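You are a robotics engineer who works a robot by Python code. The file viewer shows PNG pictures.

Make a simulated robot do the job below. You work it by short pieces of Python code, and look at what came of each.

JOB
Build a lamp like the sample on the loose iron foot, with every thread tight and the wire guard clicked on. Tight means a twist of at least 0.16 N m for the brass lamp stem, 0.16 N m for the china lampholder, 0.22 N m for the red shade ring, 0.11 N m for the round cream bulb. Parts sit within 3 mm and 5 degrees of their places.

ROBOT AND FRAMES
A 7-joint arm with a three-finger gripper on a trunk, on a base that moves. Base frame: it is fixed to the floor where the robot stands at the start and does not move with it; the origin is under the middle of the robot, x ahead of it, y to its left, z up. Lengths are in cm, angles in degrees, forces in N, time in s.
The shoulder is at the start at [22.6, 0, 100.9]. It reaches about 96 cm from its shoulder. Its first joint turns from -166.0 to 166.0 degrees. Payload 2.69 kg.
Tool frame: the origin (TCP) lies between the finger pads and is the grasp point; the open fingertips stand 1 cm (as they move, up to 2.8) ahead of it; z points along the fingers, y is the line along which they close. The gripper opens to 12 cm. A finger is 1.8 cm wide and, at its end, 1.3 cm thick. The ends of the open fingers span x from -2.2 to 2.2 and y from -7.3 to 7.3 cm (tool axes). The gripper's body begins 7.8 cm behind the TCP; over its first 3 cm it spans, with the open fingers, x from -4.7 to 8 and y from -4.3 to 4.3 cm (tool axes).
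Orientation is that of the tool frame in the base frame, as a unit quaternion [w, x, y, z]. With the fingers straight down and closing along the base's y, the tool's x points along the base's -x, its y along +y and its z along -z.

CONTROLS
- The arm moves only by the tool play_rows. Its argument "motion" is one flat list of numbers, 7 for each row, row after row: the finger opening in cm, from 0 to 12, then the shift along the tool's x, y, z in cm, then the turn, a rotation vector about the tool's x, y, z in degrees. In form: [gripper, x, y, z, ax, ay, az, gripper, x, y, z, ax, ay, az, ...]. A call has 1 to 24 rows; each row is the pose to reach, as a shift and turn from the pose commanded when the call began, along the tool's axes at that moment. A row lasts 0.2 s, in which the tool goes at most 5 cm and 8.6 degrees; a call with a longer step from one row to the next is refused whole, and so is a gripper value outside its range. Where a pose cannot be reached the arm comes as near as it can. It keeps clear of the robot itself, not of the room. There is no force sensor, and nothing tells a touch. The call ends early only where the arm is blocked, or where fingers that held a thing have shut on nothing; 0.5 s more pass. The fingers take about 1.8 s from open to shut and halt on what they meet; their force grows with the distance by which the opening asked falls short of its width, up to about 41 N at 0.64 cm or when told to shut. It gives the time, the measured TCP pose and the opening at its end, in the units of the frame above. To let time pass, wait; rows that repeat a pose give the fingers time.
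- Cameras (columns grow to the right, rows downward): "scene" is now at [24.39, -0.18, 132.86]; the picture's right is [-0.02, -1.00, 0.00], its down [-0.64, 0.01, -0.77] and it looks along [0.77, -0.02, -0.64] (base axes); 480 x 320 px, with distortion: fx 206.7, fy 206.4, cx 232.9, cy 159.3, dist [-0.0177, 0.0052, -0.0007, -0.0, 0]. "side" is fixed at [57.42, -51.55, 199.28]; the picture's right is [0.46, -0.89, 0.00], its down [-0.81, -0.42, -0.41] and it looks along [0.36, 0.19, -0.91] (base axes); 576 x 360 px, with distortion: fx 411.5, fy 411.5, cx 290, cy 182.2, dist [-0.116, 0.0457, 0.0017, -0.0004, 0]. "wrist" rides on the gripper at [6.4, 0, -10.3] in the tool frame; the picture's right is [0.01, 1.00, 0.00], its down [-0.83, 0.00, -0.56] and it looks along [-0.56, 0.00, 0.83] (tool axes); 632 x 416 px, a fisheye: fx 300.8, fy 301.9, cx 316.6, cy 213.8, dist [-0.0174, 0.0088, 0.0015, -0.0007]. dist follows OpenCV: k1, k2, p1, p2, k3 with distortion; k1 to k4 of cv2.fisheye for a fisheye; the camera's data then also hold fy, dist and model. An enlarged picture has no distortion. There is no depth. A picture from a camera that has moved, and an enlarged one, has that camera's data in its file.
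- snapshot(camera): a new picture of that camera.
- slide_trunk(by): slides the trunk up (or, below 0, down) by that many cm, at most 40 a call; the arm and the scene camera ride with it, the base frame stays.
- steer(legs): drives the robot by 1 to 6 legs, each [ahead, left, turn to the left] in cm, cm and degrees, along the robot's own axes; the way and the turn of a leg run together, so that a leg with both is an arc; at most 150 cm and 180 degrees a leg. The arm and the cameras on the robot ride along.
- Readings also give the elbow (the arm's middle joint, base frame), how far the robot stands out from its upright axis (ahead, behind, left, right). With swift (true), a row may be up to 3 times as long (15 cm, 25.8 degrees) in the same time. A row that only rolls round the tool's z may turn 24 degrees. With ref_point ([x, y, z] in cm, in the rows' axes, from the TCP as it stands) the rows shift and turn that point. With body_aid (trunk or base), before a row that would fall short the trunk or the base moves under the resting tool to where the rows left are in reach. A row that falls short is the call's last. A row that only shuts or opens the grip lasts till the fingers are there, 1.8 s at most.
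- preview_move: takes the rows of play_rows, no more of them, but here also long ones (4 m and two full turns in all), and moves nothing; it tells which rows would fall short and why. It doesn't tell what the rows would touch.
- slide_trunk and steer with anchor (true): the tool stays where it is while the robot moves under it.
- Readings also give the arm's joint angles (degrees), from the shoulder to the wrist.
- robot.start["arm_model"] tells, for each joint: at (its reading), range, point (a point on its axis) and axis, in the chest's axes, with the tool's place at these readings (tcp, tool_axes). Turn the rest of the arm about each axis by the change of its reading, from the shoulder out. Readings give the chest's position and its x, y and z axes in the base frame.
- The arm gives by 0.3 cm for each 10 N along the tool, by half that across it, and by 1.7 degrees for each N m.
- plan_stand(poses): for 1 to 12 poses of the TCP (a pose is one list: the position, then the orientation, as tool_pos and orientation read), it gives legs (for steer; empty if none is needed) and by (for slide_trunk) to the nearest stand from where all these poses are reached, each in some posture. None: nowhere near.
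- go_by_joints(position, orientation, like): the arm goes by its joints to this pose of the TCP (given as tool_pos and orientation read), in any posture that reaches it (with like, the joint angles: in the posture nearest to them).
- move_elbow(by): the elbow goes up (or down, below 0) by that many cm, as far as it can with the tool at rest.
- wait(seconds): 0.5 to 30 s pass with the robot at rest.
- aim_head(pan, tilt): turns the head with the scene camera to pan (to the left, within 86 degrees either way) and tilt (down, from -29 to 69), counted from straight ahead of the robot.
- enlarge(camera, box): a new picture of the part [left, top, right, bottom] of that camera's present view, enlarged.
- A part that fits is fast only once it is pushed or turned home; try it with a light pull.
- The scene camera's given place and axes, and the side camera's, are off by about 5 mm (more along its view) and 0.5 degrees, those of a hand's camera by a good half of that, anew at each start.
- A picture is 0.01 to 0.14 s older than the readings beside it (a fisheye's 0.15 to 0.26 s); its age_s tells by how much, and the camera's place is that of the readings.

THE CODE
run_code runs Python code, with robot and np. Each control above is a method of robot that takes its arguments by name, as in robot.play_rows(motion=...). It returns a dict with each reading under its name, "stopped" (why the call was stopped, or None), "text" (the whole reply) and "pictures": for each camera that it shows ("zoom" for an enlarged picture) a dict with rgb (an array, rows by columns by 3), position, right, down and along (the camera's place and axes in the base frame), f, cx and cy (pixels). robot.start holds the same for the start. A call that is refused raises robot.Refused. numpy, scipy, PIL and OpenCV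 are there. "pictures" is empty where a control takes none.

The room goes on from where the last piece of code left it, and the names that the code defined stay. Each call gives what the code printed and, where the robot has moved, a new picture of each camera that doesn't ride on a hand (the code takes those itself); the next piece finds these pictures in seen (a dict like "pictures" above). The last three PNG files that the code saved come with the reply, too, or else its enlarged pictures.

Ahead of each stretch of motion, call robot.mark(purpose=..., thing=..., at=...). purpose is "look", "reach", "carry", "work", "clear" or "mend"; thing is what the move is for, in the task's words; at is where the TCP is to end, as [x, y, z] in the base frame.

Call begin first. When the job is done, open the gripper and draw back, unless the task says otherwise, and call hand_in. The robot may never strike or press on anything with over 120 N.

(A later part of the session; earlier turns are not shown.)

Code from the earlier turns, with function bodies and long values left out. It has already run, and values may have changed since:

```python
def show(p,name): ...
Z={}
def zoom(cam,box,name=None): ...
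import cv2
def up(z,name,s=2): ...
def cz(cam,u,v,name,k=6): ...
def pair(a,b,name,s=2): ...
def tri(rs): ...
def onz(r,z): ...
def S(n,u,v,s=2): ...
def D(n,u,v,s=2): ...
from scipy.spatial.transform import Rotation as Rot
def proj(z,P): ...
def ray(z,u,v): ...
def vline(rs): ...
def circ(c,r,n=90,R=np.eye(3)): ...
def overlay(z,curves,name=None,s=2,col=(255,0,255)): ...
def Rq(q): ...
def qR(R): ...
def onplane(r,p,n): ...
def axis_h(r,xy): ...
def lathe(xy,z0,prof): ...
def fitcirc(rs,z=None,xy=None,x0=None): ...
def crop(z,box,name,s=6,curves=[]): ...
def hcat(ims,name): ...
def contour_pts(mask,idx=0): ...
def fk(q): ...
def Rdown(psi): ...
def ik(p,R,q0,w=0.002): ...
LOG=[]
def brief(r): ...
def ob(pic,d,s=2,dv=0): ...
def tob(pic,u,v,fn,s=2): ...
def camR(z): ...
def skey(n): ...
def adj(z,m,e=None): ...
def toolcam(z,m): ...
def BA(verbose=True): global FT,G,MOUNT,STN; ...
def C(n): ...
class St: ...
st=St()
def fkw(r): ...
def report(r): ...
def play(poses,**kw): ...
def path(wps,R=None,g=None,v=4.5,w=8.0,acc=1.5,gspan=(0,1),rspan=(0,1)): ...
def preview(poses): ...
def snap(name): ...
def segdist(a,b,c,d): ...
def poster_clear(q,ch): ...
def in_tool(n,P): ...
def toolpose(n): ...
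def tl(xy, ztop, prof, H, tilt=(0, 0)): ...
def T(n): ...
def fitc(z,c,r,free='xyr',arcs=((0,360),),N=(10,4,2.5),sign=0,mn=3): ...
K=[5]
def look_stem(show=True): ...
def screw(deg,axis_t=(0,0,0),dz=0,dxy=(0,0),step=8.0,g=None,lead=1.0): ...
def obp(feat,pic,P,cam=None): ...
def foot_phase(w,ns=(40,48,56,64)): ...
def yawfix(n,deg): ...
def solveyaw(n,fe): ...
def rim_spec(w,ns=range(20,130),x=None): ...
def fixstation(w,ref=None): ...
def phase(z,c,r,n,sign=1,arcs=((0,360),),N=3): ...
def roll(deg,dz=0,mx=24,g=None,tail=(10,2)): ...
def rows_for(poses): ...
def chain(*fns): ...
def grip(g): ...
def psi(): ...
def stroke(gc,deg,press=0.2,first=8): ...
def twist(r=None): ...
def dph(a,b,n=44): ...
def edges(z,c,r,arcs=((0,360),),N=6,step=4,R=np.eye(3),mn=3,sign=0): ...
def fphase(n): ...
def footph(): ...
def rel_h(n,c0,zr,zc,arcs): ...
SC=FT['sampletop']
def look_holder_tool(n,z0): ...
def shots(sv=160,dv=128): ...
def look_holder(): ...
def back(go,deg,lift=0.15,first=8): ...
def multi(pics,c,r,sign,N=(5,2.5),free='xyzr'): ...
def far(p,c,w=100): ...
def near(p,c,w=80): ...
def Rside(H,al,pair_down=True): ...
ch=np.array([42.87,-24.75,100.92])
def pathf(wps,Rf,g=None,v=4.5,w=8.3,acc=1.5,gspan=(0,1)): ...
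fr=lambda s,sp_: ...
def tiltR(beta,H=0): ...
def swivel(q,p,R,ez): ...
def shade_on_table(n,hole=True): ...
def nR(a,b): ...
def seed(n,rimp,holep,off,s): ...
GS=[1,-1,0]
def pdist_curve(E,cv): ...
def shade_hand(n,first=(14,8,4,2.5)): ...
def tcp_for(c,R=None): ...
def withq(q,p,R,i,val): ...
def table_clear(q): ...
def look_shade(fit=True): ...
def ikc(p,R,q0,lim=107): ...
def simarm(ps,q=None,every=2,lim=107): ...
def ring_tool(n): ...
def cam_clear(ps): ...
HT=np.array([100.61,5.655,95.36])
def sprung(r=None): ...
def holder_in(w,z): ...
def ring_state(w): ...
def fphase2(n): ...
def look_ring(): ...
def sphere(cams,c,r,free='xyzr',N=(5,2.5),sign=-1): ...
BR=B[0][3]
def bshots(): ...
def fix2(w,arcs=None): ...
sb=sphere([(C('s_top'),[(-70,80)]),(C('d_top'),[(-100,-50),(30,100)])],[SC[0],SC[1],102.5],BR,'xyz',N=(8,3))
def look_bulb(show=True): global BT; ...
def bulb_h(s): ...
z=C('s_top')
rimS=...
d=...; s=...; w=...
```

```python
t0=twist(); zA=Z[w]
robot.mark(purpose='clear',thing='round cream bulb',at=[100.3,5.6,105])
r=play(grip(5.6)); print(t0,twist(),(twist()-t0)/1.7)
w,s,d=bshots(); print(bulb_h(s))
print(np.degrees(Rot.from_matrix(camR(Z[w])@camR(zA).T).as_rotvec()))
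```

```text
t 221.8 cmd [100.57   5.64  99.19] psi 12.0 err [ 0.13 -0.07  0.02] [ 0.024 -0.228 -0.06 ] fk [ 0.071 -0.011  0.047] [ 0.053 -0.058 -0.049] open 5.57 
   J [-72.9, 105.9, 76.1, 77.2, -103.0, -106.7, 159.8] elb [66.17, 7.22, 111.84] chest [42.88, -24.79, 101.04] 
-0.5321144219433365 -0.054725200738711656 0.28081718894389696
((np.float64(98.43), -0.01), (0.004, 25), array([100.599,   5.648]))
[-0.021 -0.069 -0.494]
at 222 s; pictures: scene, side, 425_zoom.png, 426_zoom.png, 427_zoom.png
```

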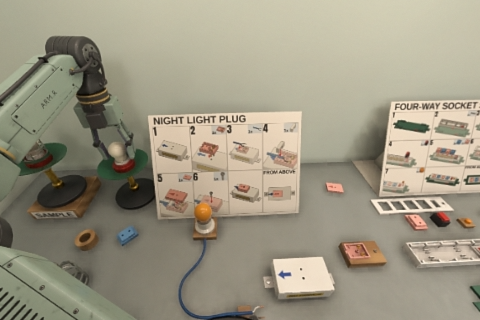

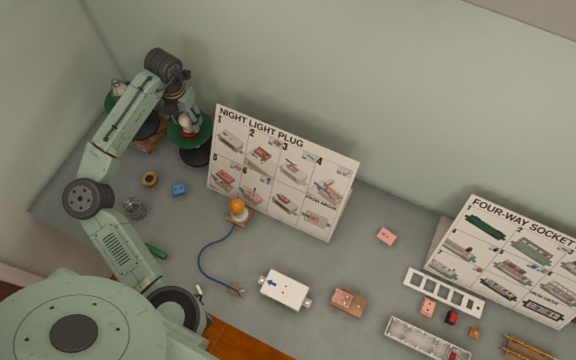

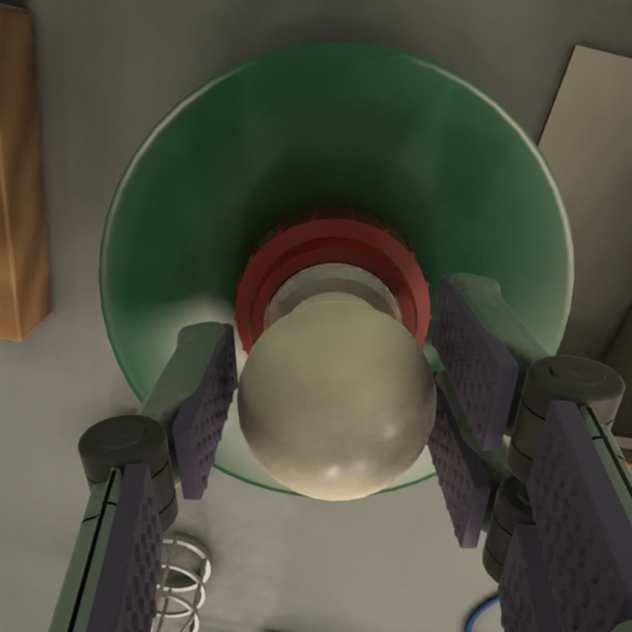

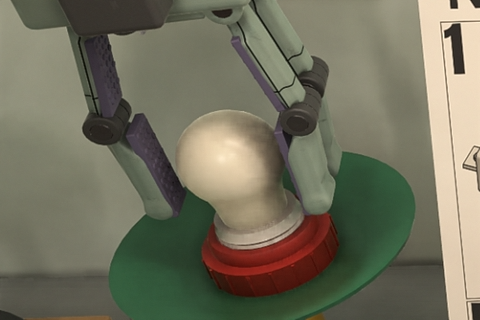

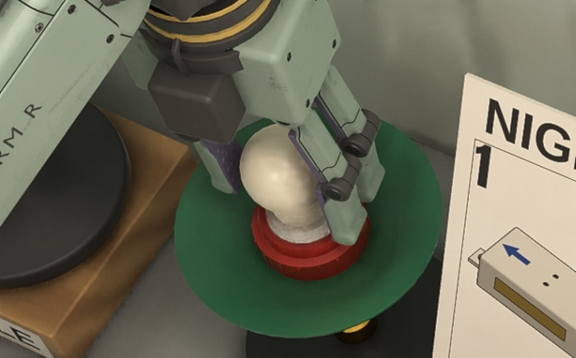

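```python
import inspect
print(st.p, st.g, psi())
```

```text
[100.57   5.64  99.19] 5.6 11.99999999999993
at 222 s; pictures: none, as the robot has not moved
```

```python
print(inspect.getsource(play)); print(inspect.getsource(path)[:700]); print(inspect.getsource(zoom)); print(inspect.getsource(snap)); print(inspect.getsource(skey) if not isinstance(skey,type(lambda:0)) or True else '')
snap('scene','s_g0') if len(inspect.signature(snap).parameters)>1 else None
snap('side','d_g0')
G=np.array(FT['guardtop']);print(G)
for n in ['s_g0','d_g0']:
    print(n,proj(C(n),np.array([G,G-[0,0,9.8],G-[0,0,5]])))
hcat([cv2.resize(Z['s_g0']['rgb'],None,fx=2,fy=2),cv2.resize(Z['d_g0']['rgb'],None,fx=1.8,fy=1.8)],'a.png')
```

```text
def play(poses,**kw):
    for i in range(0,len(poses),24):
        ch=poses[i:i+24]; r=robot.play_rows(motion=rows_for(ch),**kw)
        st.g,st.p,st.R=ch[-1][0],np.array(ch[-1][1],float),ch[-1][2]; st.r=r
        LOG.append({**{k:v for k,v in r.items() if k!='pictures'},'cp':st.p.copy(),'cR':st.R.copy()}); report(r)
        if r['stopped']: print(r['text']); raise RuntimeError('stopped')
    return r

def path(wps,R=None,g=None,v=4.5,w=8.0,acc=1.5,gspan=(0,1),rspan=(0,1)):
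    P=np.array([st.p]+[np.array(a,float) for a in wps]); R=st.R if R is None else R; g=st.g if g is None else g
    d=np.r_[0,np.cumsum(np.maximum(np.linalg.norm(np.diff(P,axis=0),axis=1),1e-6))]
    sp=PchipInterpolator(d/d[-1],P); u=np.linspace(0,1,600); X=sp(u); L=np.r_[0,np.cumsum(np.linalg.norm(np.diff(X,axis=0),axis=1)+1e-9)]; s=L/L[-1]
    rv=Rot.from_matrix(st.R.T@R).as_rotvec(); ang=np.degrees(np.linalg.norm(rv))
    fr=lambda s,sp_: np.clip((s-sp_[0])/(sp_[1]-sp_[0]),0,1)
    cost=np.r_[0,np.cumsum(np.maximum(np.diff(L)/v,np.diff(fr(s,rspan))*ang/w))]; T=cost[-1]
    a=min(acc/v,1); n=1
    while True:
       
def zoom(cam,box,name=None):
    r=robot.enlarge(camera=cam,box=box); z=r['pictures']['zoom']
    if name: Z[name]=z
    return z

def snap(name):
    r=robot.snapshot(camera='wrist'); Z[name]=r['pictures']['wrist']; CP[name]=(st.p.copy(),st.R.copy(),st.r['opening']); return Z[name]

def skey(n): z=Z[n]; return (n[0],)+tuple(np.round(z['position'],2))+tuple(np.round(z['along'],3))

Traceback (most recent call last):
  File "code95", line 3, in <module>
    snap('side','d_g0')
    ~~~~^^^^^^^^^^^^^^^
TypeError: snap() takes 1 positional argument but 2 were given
at 222 s; pictures: none, as the robot has not moved
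```

```python
zoom('scene',[0,0,480,320],'s_g0');zoom('side',[0,0,576,360],'d_g0')
G=np.array(FT['guardtop']);print(G)
for n in ['s_g0','d_g0']:
    print(n,Z[n]['rgb'].shape,proj(C(n),np.array([G,G-[0,0,9.8],G-[0,0,5]])))
hcat([Z['s_g0']['rgb'],Z['d_g0']['rgb']],'a.png')
```

```text
[73.277 11.261 89.533]
s_g0 (320, 480, 3) [[ 52.024 266.129]
 [ 75.876 284.078]
 [ 65.035 275.92 ]]
d_g0 (358, 576, 3) [[134.488 199.322]
 [145.585 210.09 ]
 [140.352 205.012]]
at 222 s; pictures: a.png
```

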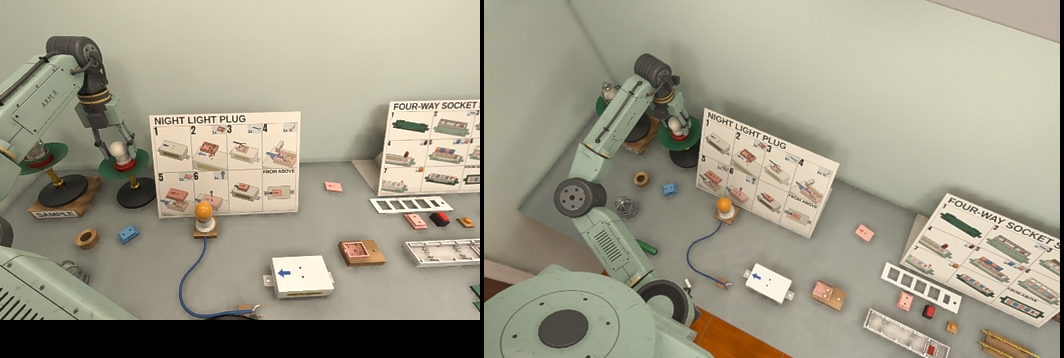

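```python
cz('side',141,205,'d_g1',6)
ims=[]
for n in ['d_g1','s_shade','s1_shade','w1_b','w_f1']:
    z=C(n); p=proj(z,np.array([G-[0,0,5]]))[0]; q=proj(z,np.vstack(lathe(G[:2],79.72,[(0,3.3),(6,3.3),(9.8,1.2)])))
    l,t=np.maximum(q.min(0)-8,0).astype(int); r,b=(q.max(0)+8).astype(int); print(n,z['position'].round(1),l,t,r,b)
    s=max(1,int(420/(b-t)))
    ims.append(crop(z,(l,t,r,b),None,s))
hcat(ims[:3],'a.png');hcat(ims[3:],'b.png')
hcat([cv2.resize(Z['s_top']['rgb'],None,fx=2,fy=2,interpolation=cv2.INTER_CUBIC)],'c.png')
```

```text
d_g1 [ 57.3 -51.5 199.5] 160 110 342 283
s_shade [ 24.3  -0.2 132.6] 313 97 460 298
s1_shade [ 54.6 -24.9 132.8] 142 153 327 316
w1_b [ 77.9   4.3 112.2] 60 260 185 411
w_f1 [ 47.6  29.  112.3] 396 207 576 413
at 222 s; pictures: a.png, b.png, c.png
```

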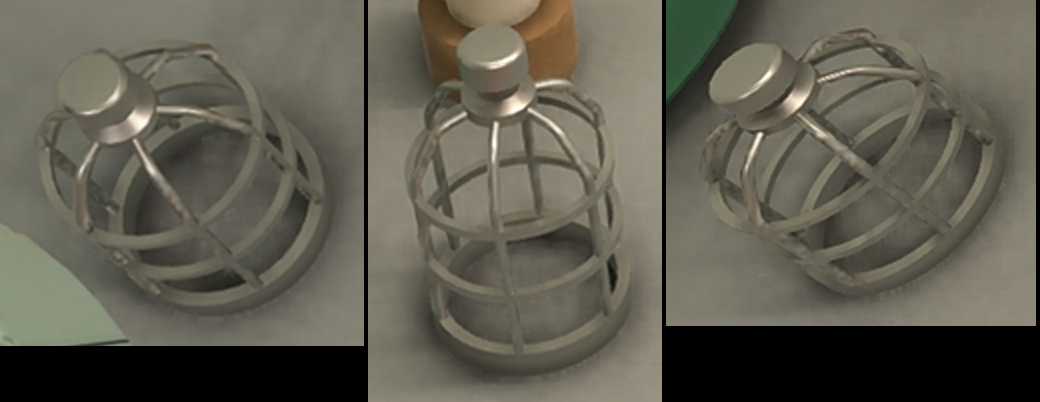

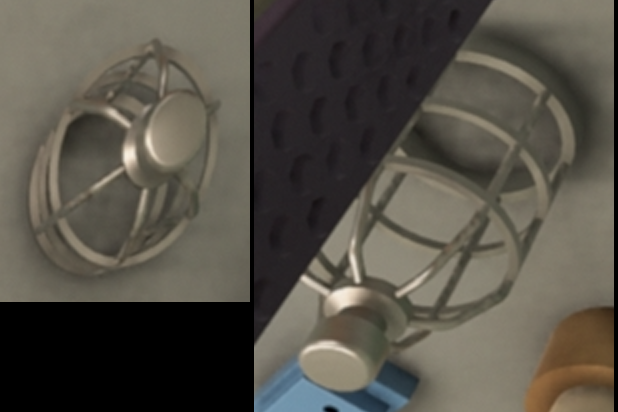

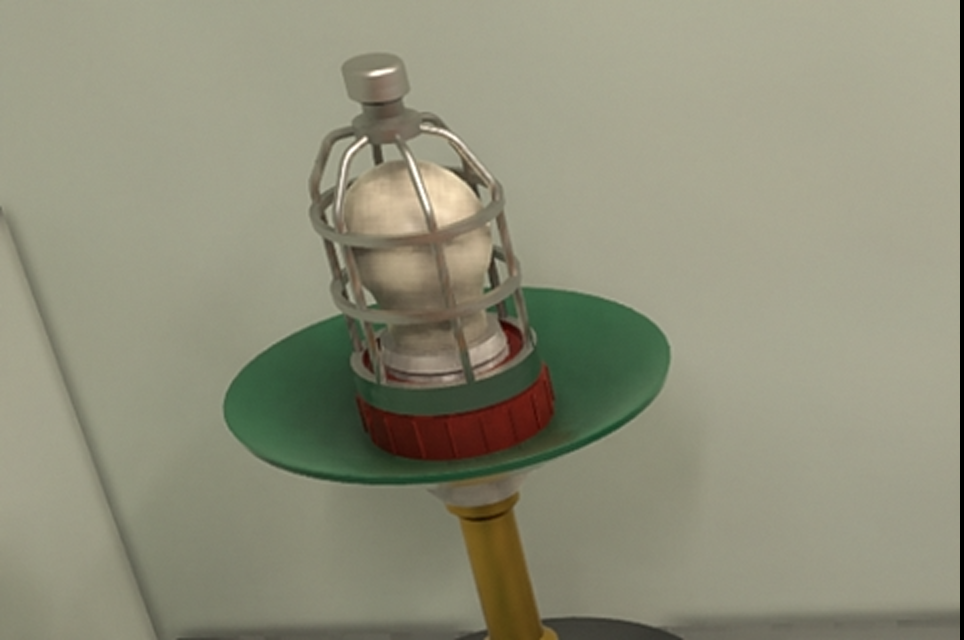

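```python
prof=[(0,2.8),(0.9,2.8),(0.9,2.42),(2.9,2.85),(5.4,3.0),(7.9,1.1),(8.75,1.0),(9.7,1.0)]
def show(prof,xy,names=['d_g1','s_shade','s1_shade'],z0=79.72,file='a.png',H=640):
    ims=[]
    for n in names:
        z=C(n); q=proj(z,np.vstack(lathe(xy,z0,[(0,3.1),(6,3.1),(9.8,1.2)])))
        l,t=np.maximum(q.min(0)-4,0).astype(int); r,b=(q.max(0)+4).astype(int)
        ims.append(crop(z,(l,t,r,b),None,max(1,int(round(H/(b-t)))),lathe(xy,z0,prof)))
    hcat(ims,file)
show(prof,G[:2])
show(prof,[98.63,26.73],['s_top','d_top'],97.74-0.0,'b.png',800)
```

```text
at 222 s; pictures: a.png, b.png
```

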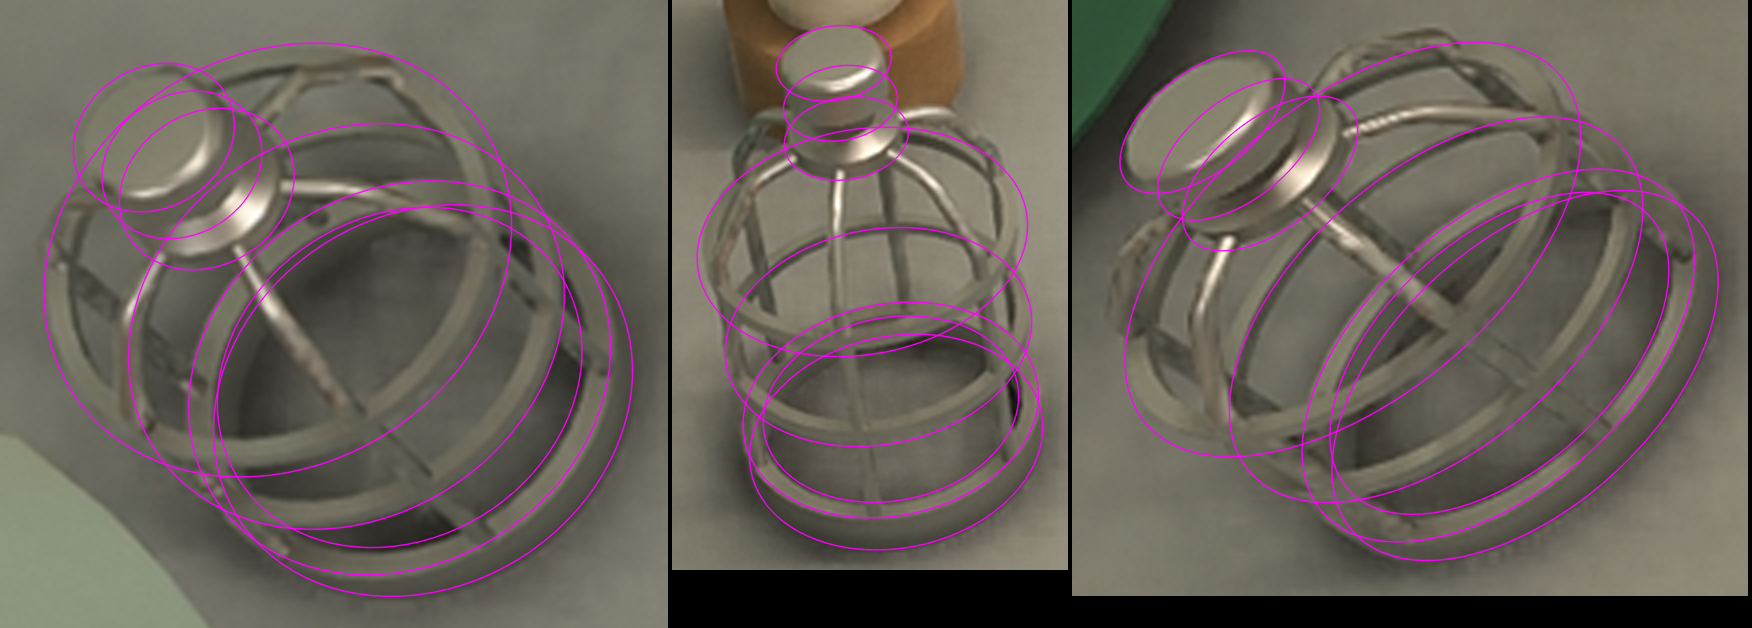

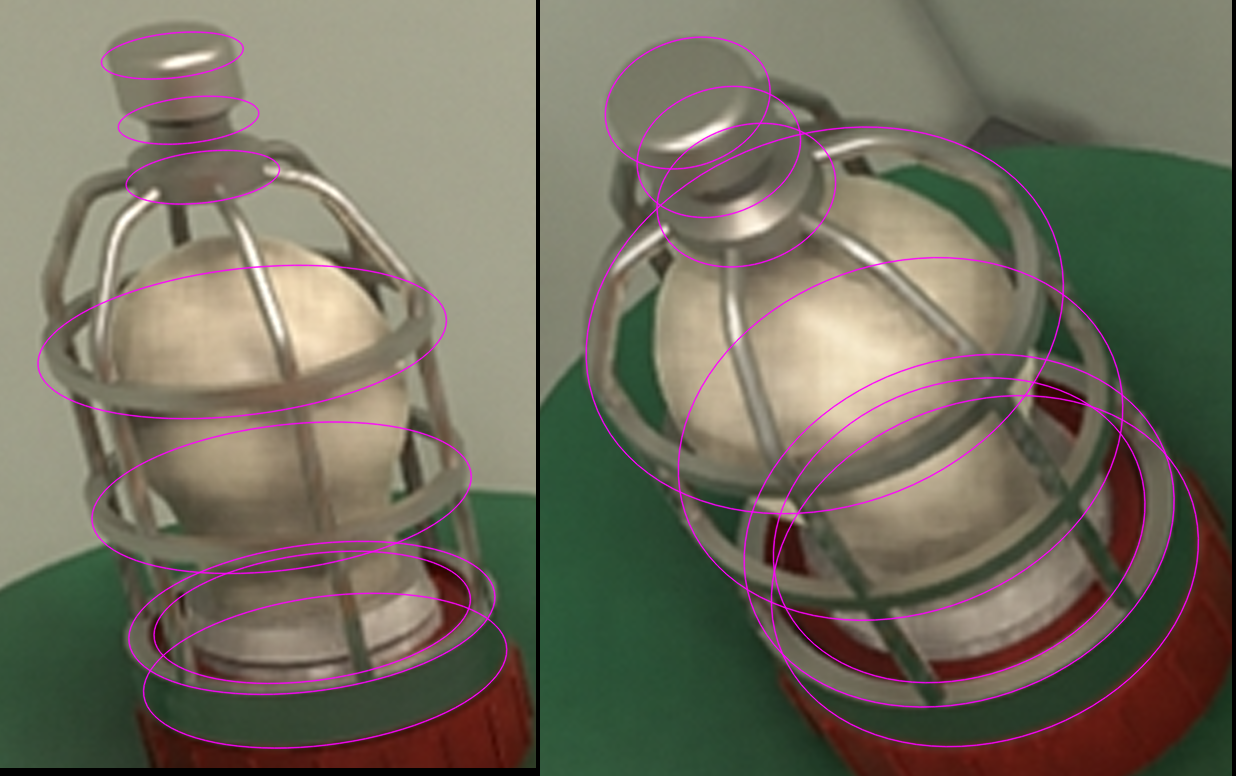

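```python
print([j['range'] for j in robot.start['arm_model']['joints']] if 'joints' in robot.start['arm_model'] else robot.start['arm_model'])
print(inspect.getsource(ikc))
for ps_ in (30,):
    ps=chain(lambda:path([[100.57,5.64,103.5],[97,6.3,106],[80,9.9,102],[73.28,11.27,94.5]],R=Rdown(ps_),g=4,rspan=(.15,.95),gspan=(.2,.9)),
         lambda:path([[73.28,11.27,90.9]]))
    q=simarm(ps,None,2)
    ps2=chain(lambda:ps,lambda:path([[73.28,11.27,96],[80,9.9,107],[92,7.4,113],[100.57,5.64,113]],R=Rdown(ps_)),lambda:path([[100.57,5.64,105]]))[len(ps):]
    print('--');simarm(ps2,q,2)
preview(ps+ps2)
print([(np.round(l['cp'],1).tolist(),np.round(l['joint angles']).tolist(),np.round(l['elbow']).tolist()) for l in LOG if l['cp'][0]<90][-14:])
```

```text
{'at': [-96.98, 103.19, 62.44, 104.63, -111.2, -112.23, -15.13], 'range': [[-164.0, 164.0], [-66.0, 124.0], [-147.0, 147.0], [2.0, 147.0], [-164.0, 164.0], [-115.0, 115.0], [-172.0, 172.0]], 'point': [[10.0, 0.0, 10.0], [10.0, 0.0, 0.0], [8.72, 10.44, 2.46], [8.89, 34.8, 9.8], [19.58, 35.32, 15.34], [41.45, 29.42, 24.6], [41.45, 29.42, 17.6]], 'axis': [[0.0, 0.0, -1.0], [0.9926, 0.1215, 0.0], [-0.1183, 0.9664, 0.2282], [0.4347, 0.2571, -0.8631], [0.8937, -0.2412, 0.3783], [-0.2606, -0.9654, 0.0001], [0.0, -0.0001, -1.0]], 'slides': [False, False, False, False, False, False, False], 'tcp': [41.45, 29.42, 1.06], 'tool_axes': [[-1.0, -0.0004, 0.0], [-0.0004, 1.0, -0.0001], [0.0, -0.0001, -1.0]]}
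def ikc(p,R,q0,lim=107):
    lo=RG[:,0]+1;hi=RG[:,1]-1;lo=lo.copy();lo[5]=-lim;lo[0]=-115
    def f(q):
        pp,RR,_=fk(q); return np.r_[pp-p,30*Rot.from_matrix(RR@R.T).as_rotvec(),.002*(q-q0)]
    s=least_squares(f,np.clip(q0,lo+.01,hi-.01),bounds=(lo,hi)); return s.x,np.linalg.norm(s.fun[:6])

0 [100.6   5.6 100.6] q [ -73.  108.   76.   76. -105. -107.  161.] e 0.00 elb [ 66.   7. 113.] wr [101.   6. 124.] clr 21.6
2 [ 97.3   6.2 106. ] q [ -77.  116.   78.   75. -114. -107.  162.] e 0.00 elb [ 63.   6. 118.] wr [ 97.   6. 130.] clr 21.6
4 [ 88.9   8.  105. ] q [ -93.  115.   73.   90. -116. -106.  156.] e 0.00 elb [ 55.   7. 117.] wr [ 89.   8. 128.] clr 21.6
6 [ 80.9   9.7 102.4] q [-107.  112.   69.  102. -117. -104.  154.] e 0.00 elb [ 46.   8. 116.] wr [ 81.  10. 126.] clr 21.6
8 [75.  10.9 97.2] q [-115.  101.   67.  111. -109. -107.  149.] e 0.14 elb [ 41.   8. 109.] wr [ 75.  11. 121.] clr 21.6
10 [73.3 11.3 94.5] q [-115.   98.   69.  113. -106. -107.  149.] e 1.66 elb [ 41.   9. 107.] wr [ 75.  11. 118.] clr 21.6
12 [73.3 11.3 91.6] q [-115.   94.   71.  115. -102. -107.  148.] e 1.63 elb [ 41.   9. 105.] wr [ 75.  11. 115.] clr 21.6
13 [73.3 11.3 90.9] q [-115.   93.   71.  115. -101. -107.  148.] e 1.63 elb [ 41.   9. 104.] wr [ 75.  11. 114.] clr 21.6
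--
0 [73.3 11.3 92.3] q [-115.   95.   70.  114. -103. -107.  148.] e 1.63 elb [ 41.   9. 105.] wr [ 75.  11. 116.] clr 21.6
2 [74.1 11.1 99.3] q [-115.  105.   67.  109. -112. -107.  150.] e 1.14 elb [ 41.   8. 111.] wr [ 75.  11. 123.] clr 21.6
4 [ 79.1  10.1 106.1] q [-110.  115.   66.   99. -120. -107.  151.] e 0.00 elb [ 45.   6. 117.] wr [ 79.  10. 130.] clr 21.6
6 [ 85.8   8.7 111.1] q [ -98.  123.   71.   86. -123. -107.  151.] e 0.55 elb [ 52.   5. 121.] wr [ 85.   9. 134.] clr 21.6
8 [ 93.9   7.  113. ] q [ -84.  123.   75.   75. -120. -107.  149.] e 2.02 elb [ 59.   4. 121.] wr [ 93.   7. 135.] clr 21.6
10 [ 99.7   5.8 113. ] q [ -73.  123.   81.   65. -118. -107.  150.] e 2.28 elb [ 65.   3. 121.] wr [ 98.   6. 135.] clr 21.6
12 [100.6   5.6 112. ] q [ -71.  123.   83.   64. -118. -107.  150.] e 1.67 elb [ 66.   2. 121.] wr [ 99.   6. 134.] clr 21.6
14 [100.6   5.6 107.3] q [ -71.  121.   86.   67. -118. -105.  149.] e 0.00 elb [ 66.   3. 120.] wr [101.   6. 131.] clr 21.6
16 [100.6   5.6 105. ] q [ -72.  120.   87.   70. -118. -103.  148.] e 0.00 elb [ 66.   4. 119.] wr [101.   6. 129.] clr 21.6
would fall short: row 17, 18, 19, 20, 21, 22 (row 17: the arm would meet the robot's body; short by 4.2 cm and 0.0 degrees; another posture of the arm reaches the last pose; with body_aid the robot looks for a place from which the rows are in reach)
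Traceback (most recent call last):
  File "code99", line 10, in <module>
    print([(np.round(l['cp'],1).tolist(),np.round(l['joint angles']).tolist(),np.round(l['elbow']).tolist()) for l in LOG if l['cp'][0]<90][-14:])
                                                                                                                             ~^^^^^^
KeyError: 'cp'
at 222 s; pictures: scene, side
```

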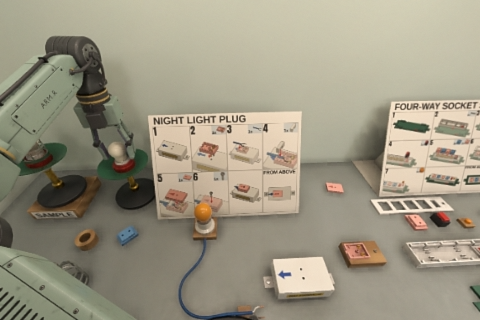

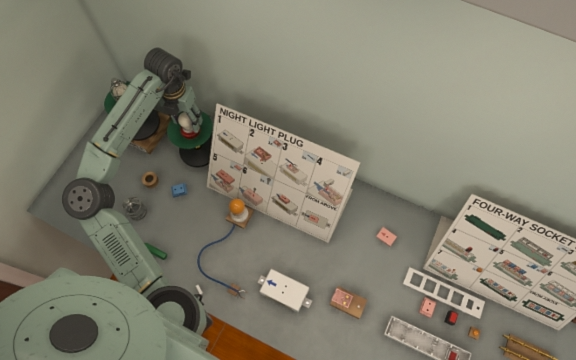

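```python
print([(np.round(l['tool_pos'],1).tolist(),np.round(l['joint angles']).tolist(),np.round(l['elbow']).tolist()) for l in LOG if l['tool_pos'][0]<90][-10:])
for z in (107,109,111,113):
    print(z,end=' ');preview(path([[100.57,5.64,z]]))
for zg,zc in ((84.8,106.6),(86.3,108.1),(87.2,109),(90.9,112.6)):
    ps=chain(lambda:path([[100.57,5.64,103.5],[97,6.3,105],[80,9.9,100],[73.28,11.27,94]],R=Rdown(30),g=8,rspan=(.15,.95),gspan=(.2,.9)),
         lambda:path([[73.28,11.27,zg]]),lambda:path([[73.6,11.2,zg+3],[82,9.5,zg+(zc-zg)*.65],[94,7.,zc],[100.57,5.64,zc]]))
    print(zg,zc,len(ps),end=' ');preview(ps)
```

```text
[([70.2, 26.8, 87.0], [-111.0, 41.0, 24.0, 100.0, -80.0, -104.0, -46.0], [45.0, -0.0, 76.0]), ([76.8, 12.2, 99.5], [-109.0, 46.0, 27.0, 127.0, -88.0, -100.0, -79.0], [45.0, 2.0, 78.0]), ([85.4, 6.6, 99.5], [-104.0, 48.0, 36.0, 133.0, -79.0, -93.0, -90.0], [48.0, 4.0, 79.0]), ([88.2, 5.7, 97.1], [-114.0, 57.0, 55.0, 134.0, -79.0, -76.0, -94.0], [42.0, 5.0, 83.0]), ([82.9, -39.6, 86.7], [-42.0, 100.0, 78.0, 134.0, -106.0, -92.0, -93.0], [81.0, -4.0, 108.0]), ([83.2, -39.7, 82.9], [-42.0, 98.0, 84.0, 134.0, -100.0, -89.0, -93.0], [81.0, -4.0, 107.0]), ([83.1, -39.7, 83.0], [-42.0, 98.0, 84.0, 135.0, -100.0, -89.0, -93.0], [81.0, -4.0, 107.0]), ([83.8, 13.4, 91.5], [-104.0, 105.0, 82.0, 101.0, -107.0, -95.0, -14.0], [48.0, 10.0, 111.0]), ([84.0, 13.4, 86.4], [-104.0, 102.0, 86.0, 104.0, -103.0, -91.0, -15.0], [48.0, 10.0, 108.0]), ([84.0, 13.4, 86.4], [-104.0, 102.0, 86.0, 104.0, -102.0, -91.0, -15.0], [48.0, 10.0, 108.0])]
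107 every row is in reach
109 every row is in reach
111 every row is in reach
113 every row is in reach
84.8 106.6 28 every row is in reach
86.3 108.1 27 every row is in reach
87.2 109 27 every row is in reach
90.9 112.6 26 would fall short: row 20, 21, 22, 23, 24 (row 20: the arm would meet the robot's body; short by 0.6 cm and 0.0 degrees; another posture of the arm reaches the last pose; with body_aid the robot looks for a place from which the rows are in reach)
at 222 s; pictures: scene, side
```

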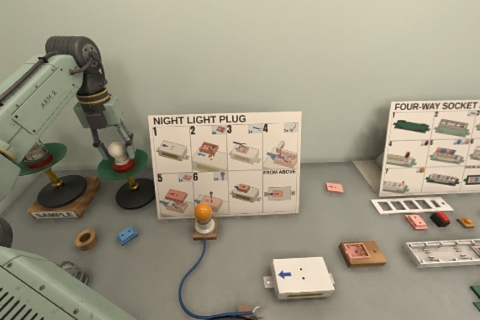

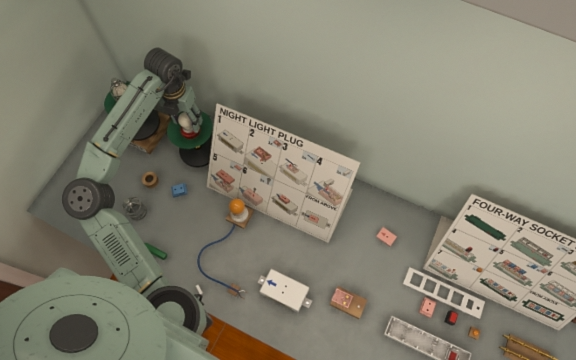

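```python
zg=90.9
for wp in ([[74,11.1,93.5],[82,9.3,97.5],[88,8.1,105],[93,7.1,111.6],[97,6.3,112.7],[100.57,5.64,112.7]],
           [[74,11.1,93.5],[82,9.3,97.5],[87,8.3,106],[92,7.3,112],[96,6.5,113],[100.57,5.64,113]],
           [[74,10.7,93.5],[81,5,97.5],[87,3,106],[92,3.8,112],[96,4.8,113],[100.57,5.64,113]]):
    a=chain(lambda:path([[100.57,5.64,103.5],[97,6.3,105],[80,9.9,100],[73.28,11.27,94]],R=Rdown(30),g=4,rspan=(.15,.95),gspan=(.2,.9)),
         lambda:path([[73.28,11.27,zg]]))
    ps=chain(lambda:a,lambda:path(wp),lambda:[(2,np.array([100.57,5.64,104.5]),st.R)])
    print(len(ps),end=' ');preview(ps)
snap('w_g0'); up(Z['w_g0'],'a.png')
```

```text
26 would fall short: row 21, 22, 23 (row 21: the arm would meet the robot's body; short by 4.1 cm and 0.0 degrees; another posture of the arm reaches the last pose; with body_aid the robot looks for a place from which the rows are in reach)
27 would fall short: row 20, 21, 22, 23 (row 20: the arm would meet the robot's body; short by 2.6 cm and 0.0 degrees; another posture of the arm reaches the last pose; with body_aid the robot looks for a place from which the rows are in reach)
27 would fall short: row 20, 21, 22, 23 (row 20: the arm would meet the robot's body; short by 2.0 cm and 0.0 degrees; another posture of the arm reaches the last pose; with body_aid the robot looks for a place from which the rows are in reach)
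at 222 s; pictures: scene, side, a.png
```

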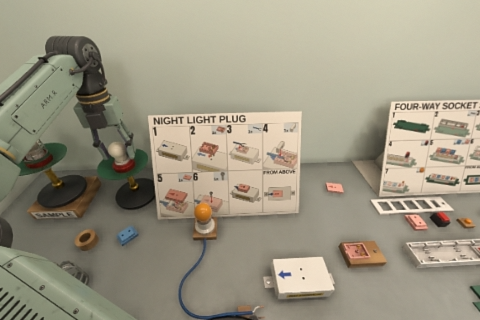

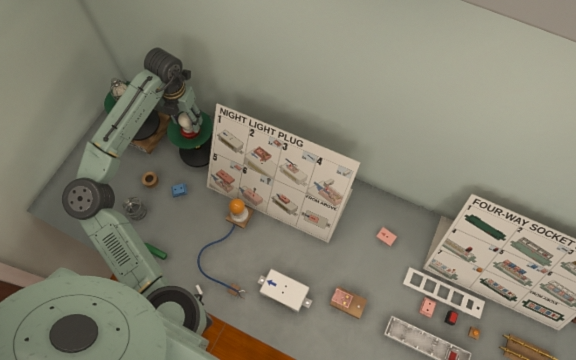

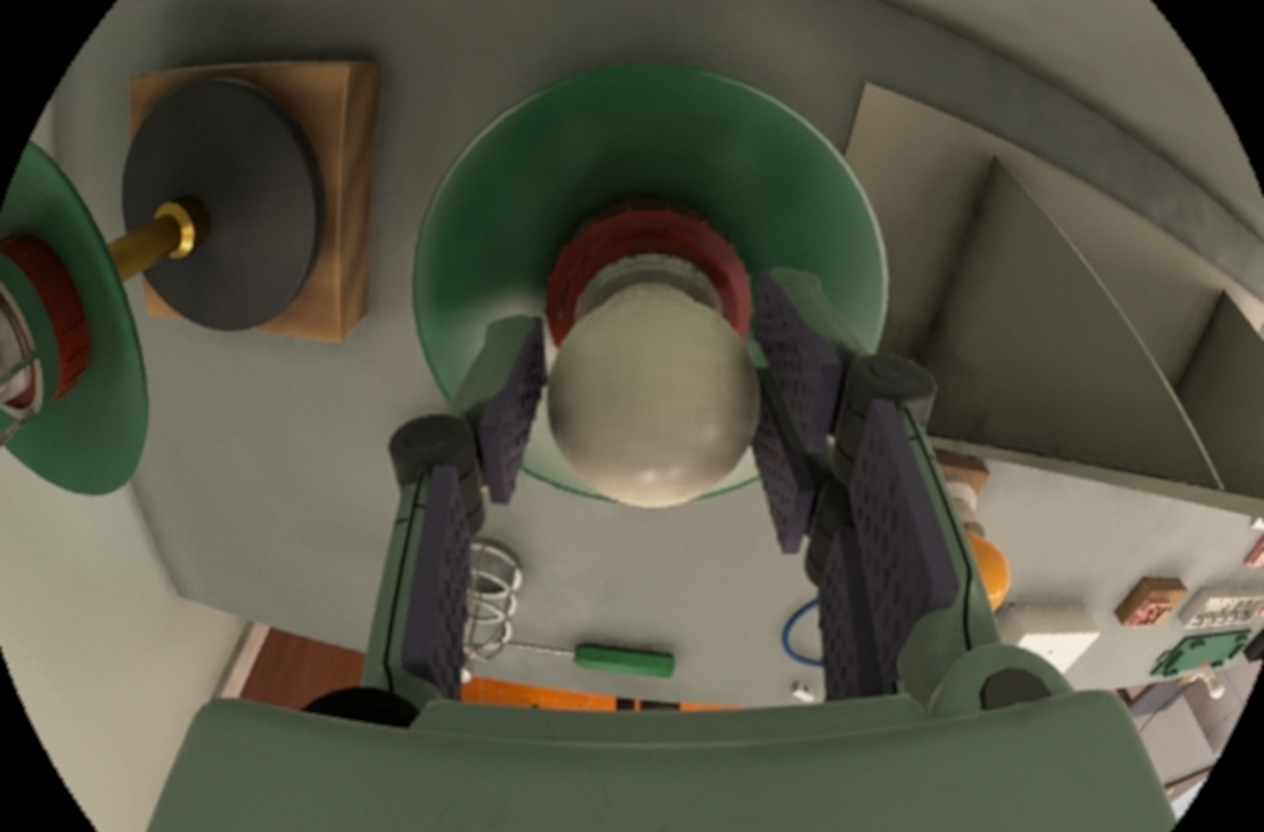

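```python
def pv(ps):
    r=robot.preview_move(motion=rows_for(ps)); return r['text'][:135]
wp=[[73.8,11.2,94],[80,9.8,102],[87,8.3,109],[93,7.1,112.4],[100.57,5.64,112.6]]
for pp in (12,60,100,150,190):
    R=Rdown(pp)
    a=[(4,np.array([100.57,5.64,104.]),st.R),(4,np.array([88,8,103.]),Rdown((12+pp)/2)),(4,np.array([73.28,11.27,94.]),R),(4,np.array([73.28,11.27,zg]),R)]
    ps=chain(lambda:a,lambda:path(wp,v=2.6,acc=1),lambda:[(2,np.array([100.57,5.64,104.5]),st.R)])
    print(pp,len(ps),pv(ps))
```

```text
12 22 would fall short: row 15, 16, 17, 18, 19, 20, 21 (row 15: the arm would meet the robot's body; short by 2.3 cm and 0.0 degrees; another
60 22 would fall short: row 15, 16, 17, 18, 19, 20, 21 (row 15: the arm would meet the robot's body; short by 2.4 cm and 0.0 degrees; another
100 22 would fall short: row 15, 16, 17, 18, 19, 20, 21 (row 15: the arm would meet the robot's body; short by 2.4 cm and 0.0 degrees; another
150 22 would fall short: row 3, 15, 16, 17, 18, 19, 20, 21 (row 3: the arm would meet the robot's body; short by 1.3 cm and 5.0 degrees; anoth
190 22 would fall short: row 3, 15, 16, 17, 18, 19, 20, 21 (row 3: the arm would meet the robot's body; short by 1.0 cm and 5.0 degrees; anoth
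at 222 s; pictures: scene, side
```

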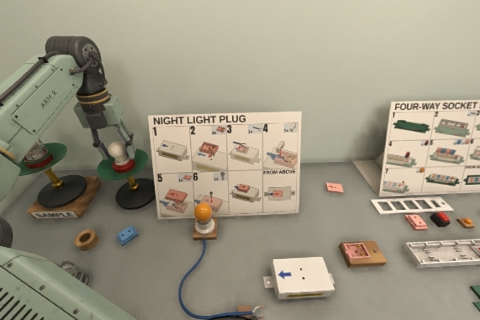

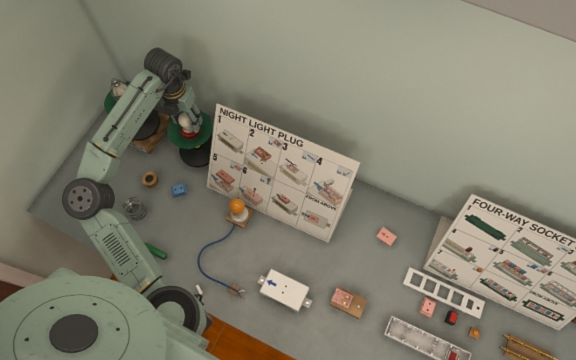

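```python
R=Rdown(12);A=lambda *p:(4,np.array(p,float),R)
print('up',pv([A(100.57,5.64,z) for z in np.arange(104,119,1.)]))
for x,y in [(97,6.3),(93,7.1),(88,8.1),(80,9.8),(93,0)]:
    print(x,y,pv([A(100.57,5.64,104),A(x,y,104)]+[A(x,y,z) for z in np.arange(103,119,1.)]))
print('after pick')
a=[A(100.57,5.64,104),A(88,8,102),A(73.28,11.27,94),A(73.28,11.27,zg),A(80,9.8,98),A(88,8,102)]
for x,y in [(100.57,5.64),(97,6.3),(93,7.1)]:
    print(x,y,pv(a+[A(x,y,z) for z in np.arange(107,119,1.)]))
```

```text
up would fall short: row 12, 13, 14, 15 (row 12: joint 2, 6, 7 at its end (1 is at the shoulder); short by 0.5 cm and 0.0 degrees; no clea
97 6.3 would fall short: row 13, 14, 15, 16, 17, 18 (row 13: the arm would meet the robot's body; short by 1.1 cm and 0.0 degrees; no clear po
93 7.1 would fall short: row 11, 12, 13, 14, 15, 16, 17, 18 (row 11: the arm would meet the robot's body; short by 1.3 cm and 0.0 degrees; no 
88 8.1 would fall short: row 10, 11, 12, 13, 14, 15, 16, 17, 18 (row 10: the arm would meet the robot's body; short by 0.9 cm and 0.0 degrees;
80 9.8 would fall short: row 10, 11, 12, 13, 14, 15, 16, 17, 18 (row 10: the arm would meet the robot's body; short by 1.0 cm and 0.0 degrees;
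93 0 would fall short: row 11, 12, 13, 14, 15, 16, 17, 18 (row 11: the arm would meet the robot's body; short by 1.0 cm and 0.0 degrees; no 
after pick
100.57 5.64 would fall short: row 15, 16, 17, 18 (row 15: joint 2, 6, 7 at its end (1 is at the shoulder); short by 0.5 cm and 0.0 degrees; no clea
97 6.3 would fall short: row 13, 14, 15, 16, 17, 18 (row 13: the arm would meet the robot's body; short by 1.1 cm and 0.0 degrees; no clear po
93 7.1 would fall short: row 10, 11, 12, 13, 14, 15, 16, 17, 18 (row 10: the arm would meet the robot's body; short by 0.4 cm and 0.0 degrees;
at 222 s; pictures: scene, side
```

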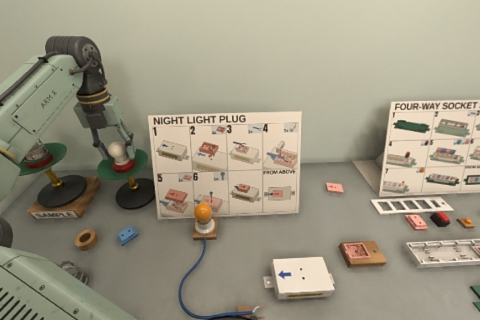

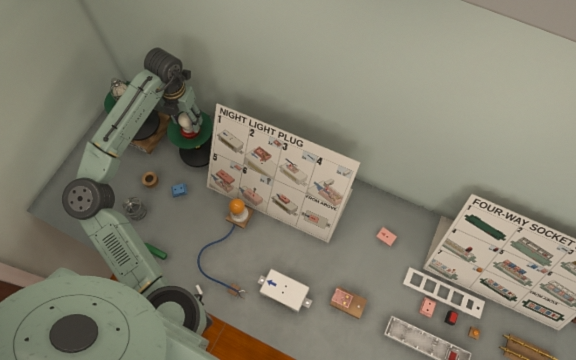

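```python
k0=skey('s_g0'); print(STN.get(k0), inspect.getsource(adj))
robot.mark(purpose='clear',thing='round cream bulb',at=[100.57,5.64,101.8])
c0=np.array(st.r['chest position'])
r=robot.slide_trunk(by=2.6); print(r['text'])
st.r=r; dch=np.array(r['chest position'])-c0; print(dch)
ch=ch+[0,0,dch[2]]; st.p=st.p+[0,0,dch[2]]
ps=path([[100.1,5.55,103.9],[96,5.9,104.7],[81,9.7,100.3],[73.28,11.27,94]],R=Rdown(35),g=3.6,rspan=(.2,.95),gspan=(.25,.95))
simarm(ps,None,2);preview(ps)
```

```text
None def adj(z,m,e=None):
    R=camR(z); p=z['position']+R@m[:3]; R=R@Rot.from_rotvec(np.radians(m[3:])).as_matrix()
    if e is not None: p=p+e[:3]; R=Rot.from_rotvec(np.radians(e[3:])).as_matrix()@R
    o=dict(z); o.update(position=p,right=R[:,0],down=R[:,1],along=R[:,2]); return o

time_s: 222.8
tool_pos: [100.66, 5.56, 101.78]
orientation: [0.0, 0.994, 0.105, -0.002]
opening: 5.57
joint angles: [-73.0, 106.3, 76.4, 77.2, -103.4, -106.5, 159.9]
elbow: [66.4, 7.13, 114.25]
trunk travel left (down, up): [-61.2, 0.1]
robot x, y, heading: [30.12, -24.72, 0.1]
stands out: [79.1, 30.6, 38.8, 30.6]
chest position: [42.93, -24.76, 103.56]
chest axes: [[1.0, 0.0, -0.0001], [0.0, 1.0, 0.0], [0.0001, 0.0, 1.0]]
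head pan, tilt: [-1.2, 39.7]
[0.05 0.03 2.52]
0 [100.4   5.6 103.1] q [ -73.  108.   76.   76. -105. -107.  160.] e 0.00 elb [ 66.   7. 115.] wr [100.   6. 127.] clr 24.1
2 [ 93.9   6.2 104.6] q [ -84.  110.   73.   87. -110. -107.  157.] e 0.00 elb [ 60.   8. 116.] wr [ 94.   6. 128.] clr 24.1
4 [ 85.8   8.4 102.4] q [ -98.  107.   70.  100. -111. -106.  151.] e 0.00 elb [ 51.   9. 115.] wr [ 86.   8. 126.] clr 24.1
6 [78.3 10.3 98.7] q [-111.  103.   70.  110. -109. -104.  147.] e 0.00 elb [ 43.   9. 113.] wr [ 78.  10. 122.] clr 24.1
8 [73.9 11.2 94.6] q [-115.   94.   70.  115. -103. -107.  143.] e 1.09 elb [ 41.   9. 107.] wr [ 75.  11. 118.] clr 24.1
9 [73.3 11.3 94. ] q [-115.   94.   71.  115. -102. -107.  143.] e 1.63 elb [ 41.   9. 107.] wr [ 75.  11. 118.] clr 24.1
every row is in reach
at 223 s; pictures: scene, side
```

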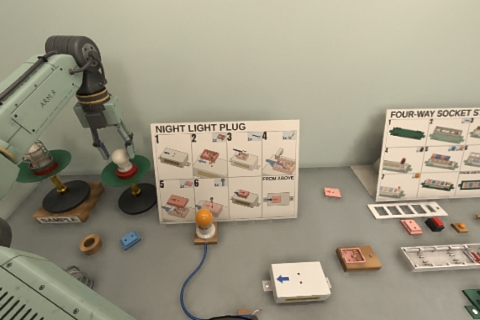

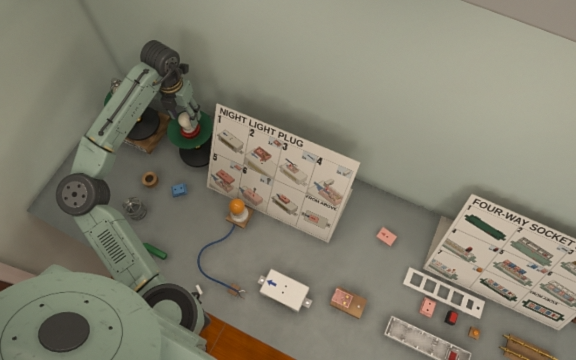

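```python
ch[2]=103.52; st.p[2]=101.79
R=Rdown(35)
a=[A(100.57,5.64,104),A(88,8,102),A(73.28,11.27,94),A(73.28,11.27,zg)]
wpc=[[73.9,11.15,94],[81,9.7,101.5],[88,8.2,108],[94,7.0,111.9],[97.5,6.3,112.8],[100.57,5.64,112.8]]
t=pv(chain(lambda:a,lambda:path(wpc),lambda:[A(100.57,5.64,104.5)])); print(t)
if t.startswith('every'):
    robot.mark(purpose='reach',thing='wire guard',at=[73.28,11.27,90.9])
    play(path([[100.1,5.55,103.9],[96,5.9,104.7],[81,9.7,100.3],[73.28,11.27,94]],R=Rdown(35),g=3.6,rspan=(.2,.95),gspan=(.25,.95)))
    print(st.r['joint angles'],st.r['elbow'])
    import time; time.sleep(.3)
    snap('w_g1'); up(Z['w_g1'],'a.png')
```

```text
every row is in reach
t 225.1 cmd [73.28 11.27 94.  ] psi 35.0 err [ 0.01  0.15 -0.1 ] [ 0.15   0.287 -0.022] fk [ 0.062  0.128 -0.034] [ 0.051  0.262 -0.019] open 3.71 
   J [-119.8, 97.9, 72.8, 116.9, -104.9, -101.3, 145.2] elb [38.29, 7.93, 109.5] chest [42.91, -24.69, 103.46] 
[-119.8, 97.9, 72.8, 116.9, -104.9, -101.3, 145.2] [38.29, 7.93, 109.5]
at 225 s; pictures: scene, side, a.png
```

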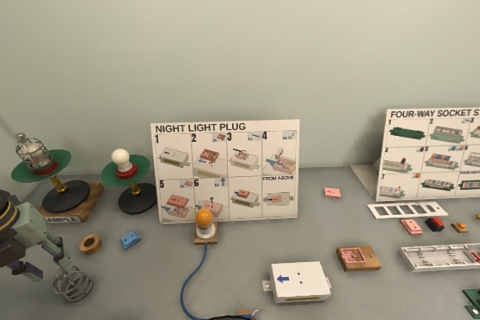

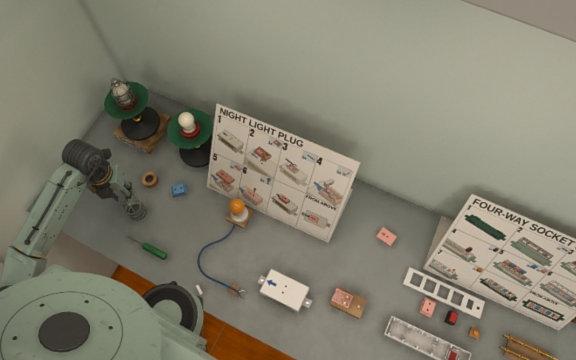

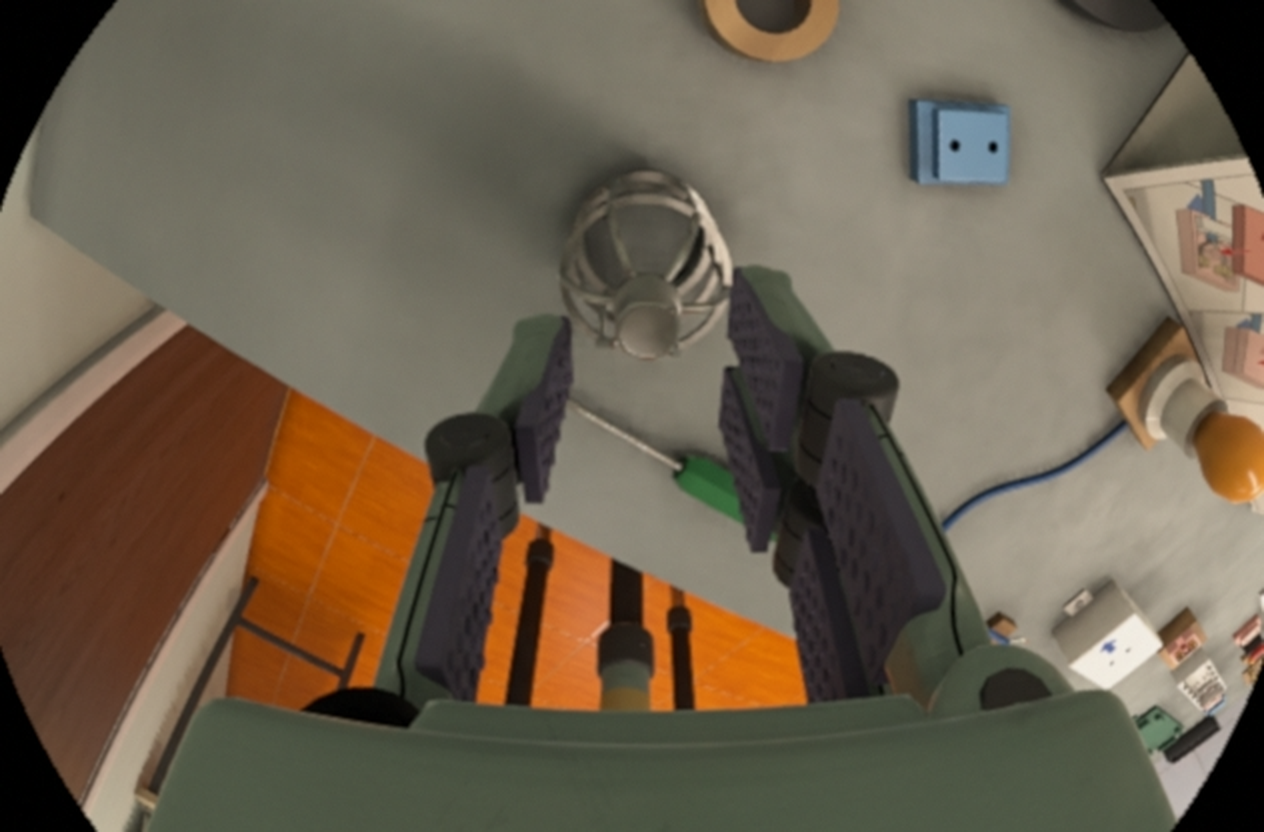

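```python
cz('wrist',324,150,'w_g2',2.6); cz('scene',62,268,'s_g2',5); cz('side',133,200,'d_g2',6)
cz('scene',122,166,'s_l2',6); cz('side',189,124,'d_l2',6); cz('scene',42,158,'s_sm2',6); cz('side',125,97,'d_sm2',6)
GP=[(0,2.8),(0.9,2.8),(0.9,2.42),(3.1,2.82),(5.55,2.82),(8.1,1.05),(8.87,.92),(9.77,.92)]
gt=in_tool('w_g2',[G[0],G[1],79.72+9.85]); print(gt)
overlay(C('w_g2'),lathe(G[:2],79.72,GP),'a.png',3)
hcat([overlay(C('s_g2'),lathe(G[:2],79.72,GP),None,2),overlay(C('d_g2'),[],None,2)],'b.png')
hcat([overlay(C('s_l2'),[],None,2),overlay(C('s_sm2'),[],None,2)],'c.png')
```

```text
[-0.156  0.141  4.398]
at 225 s; pictures: a.png, c.png
```

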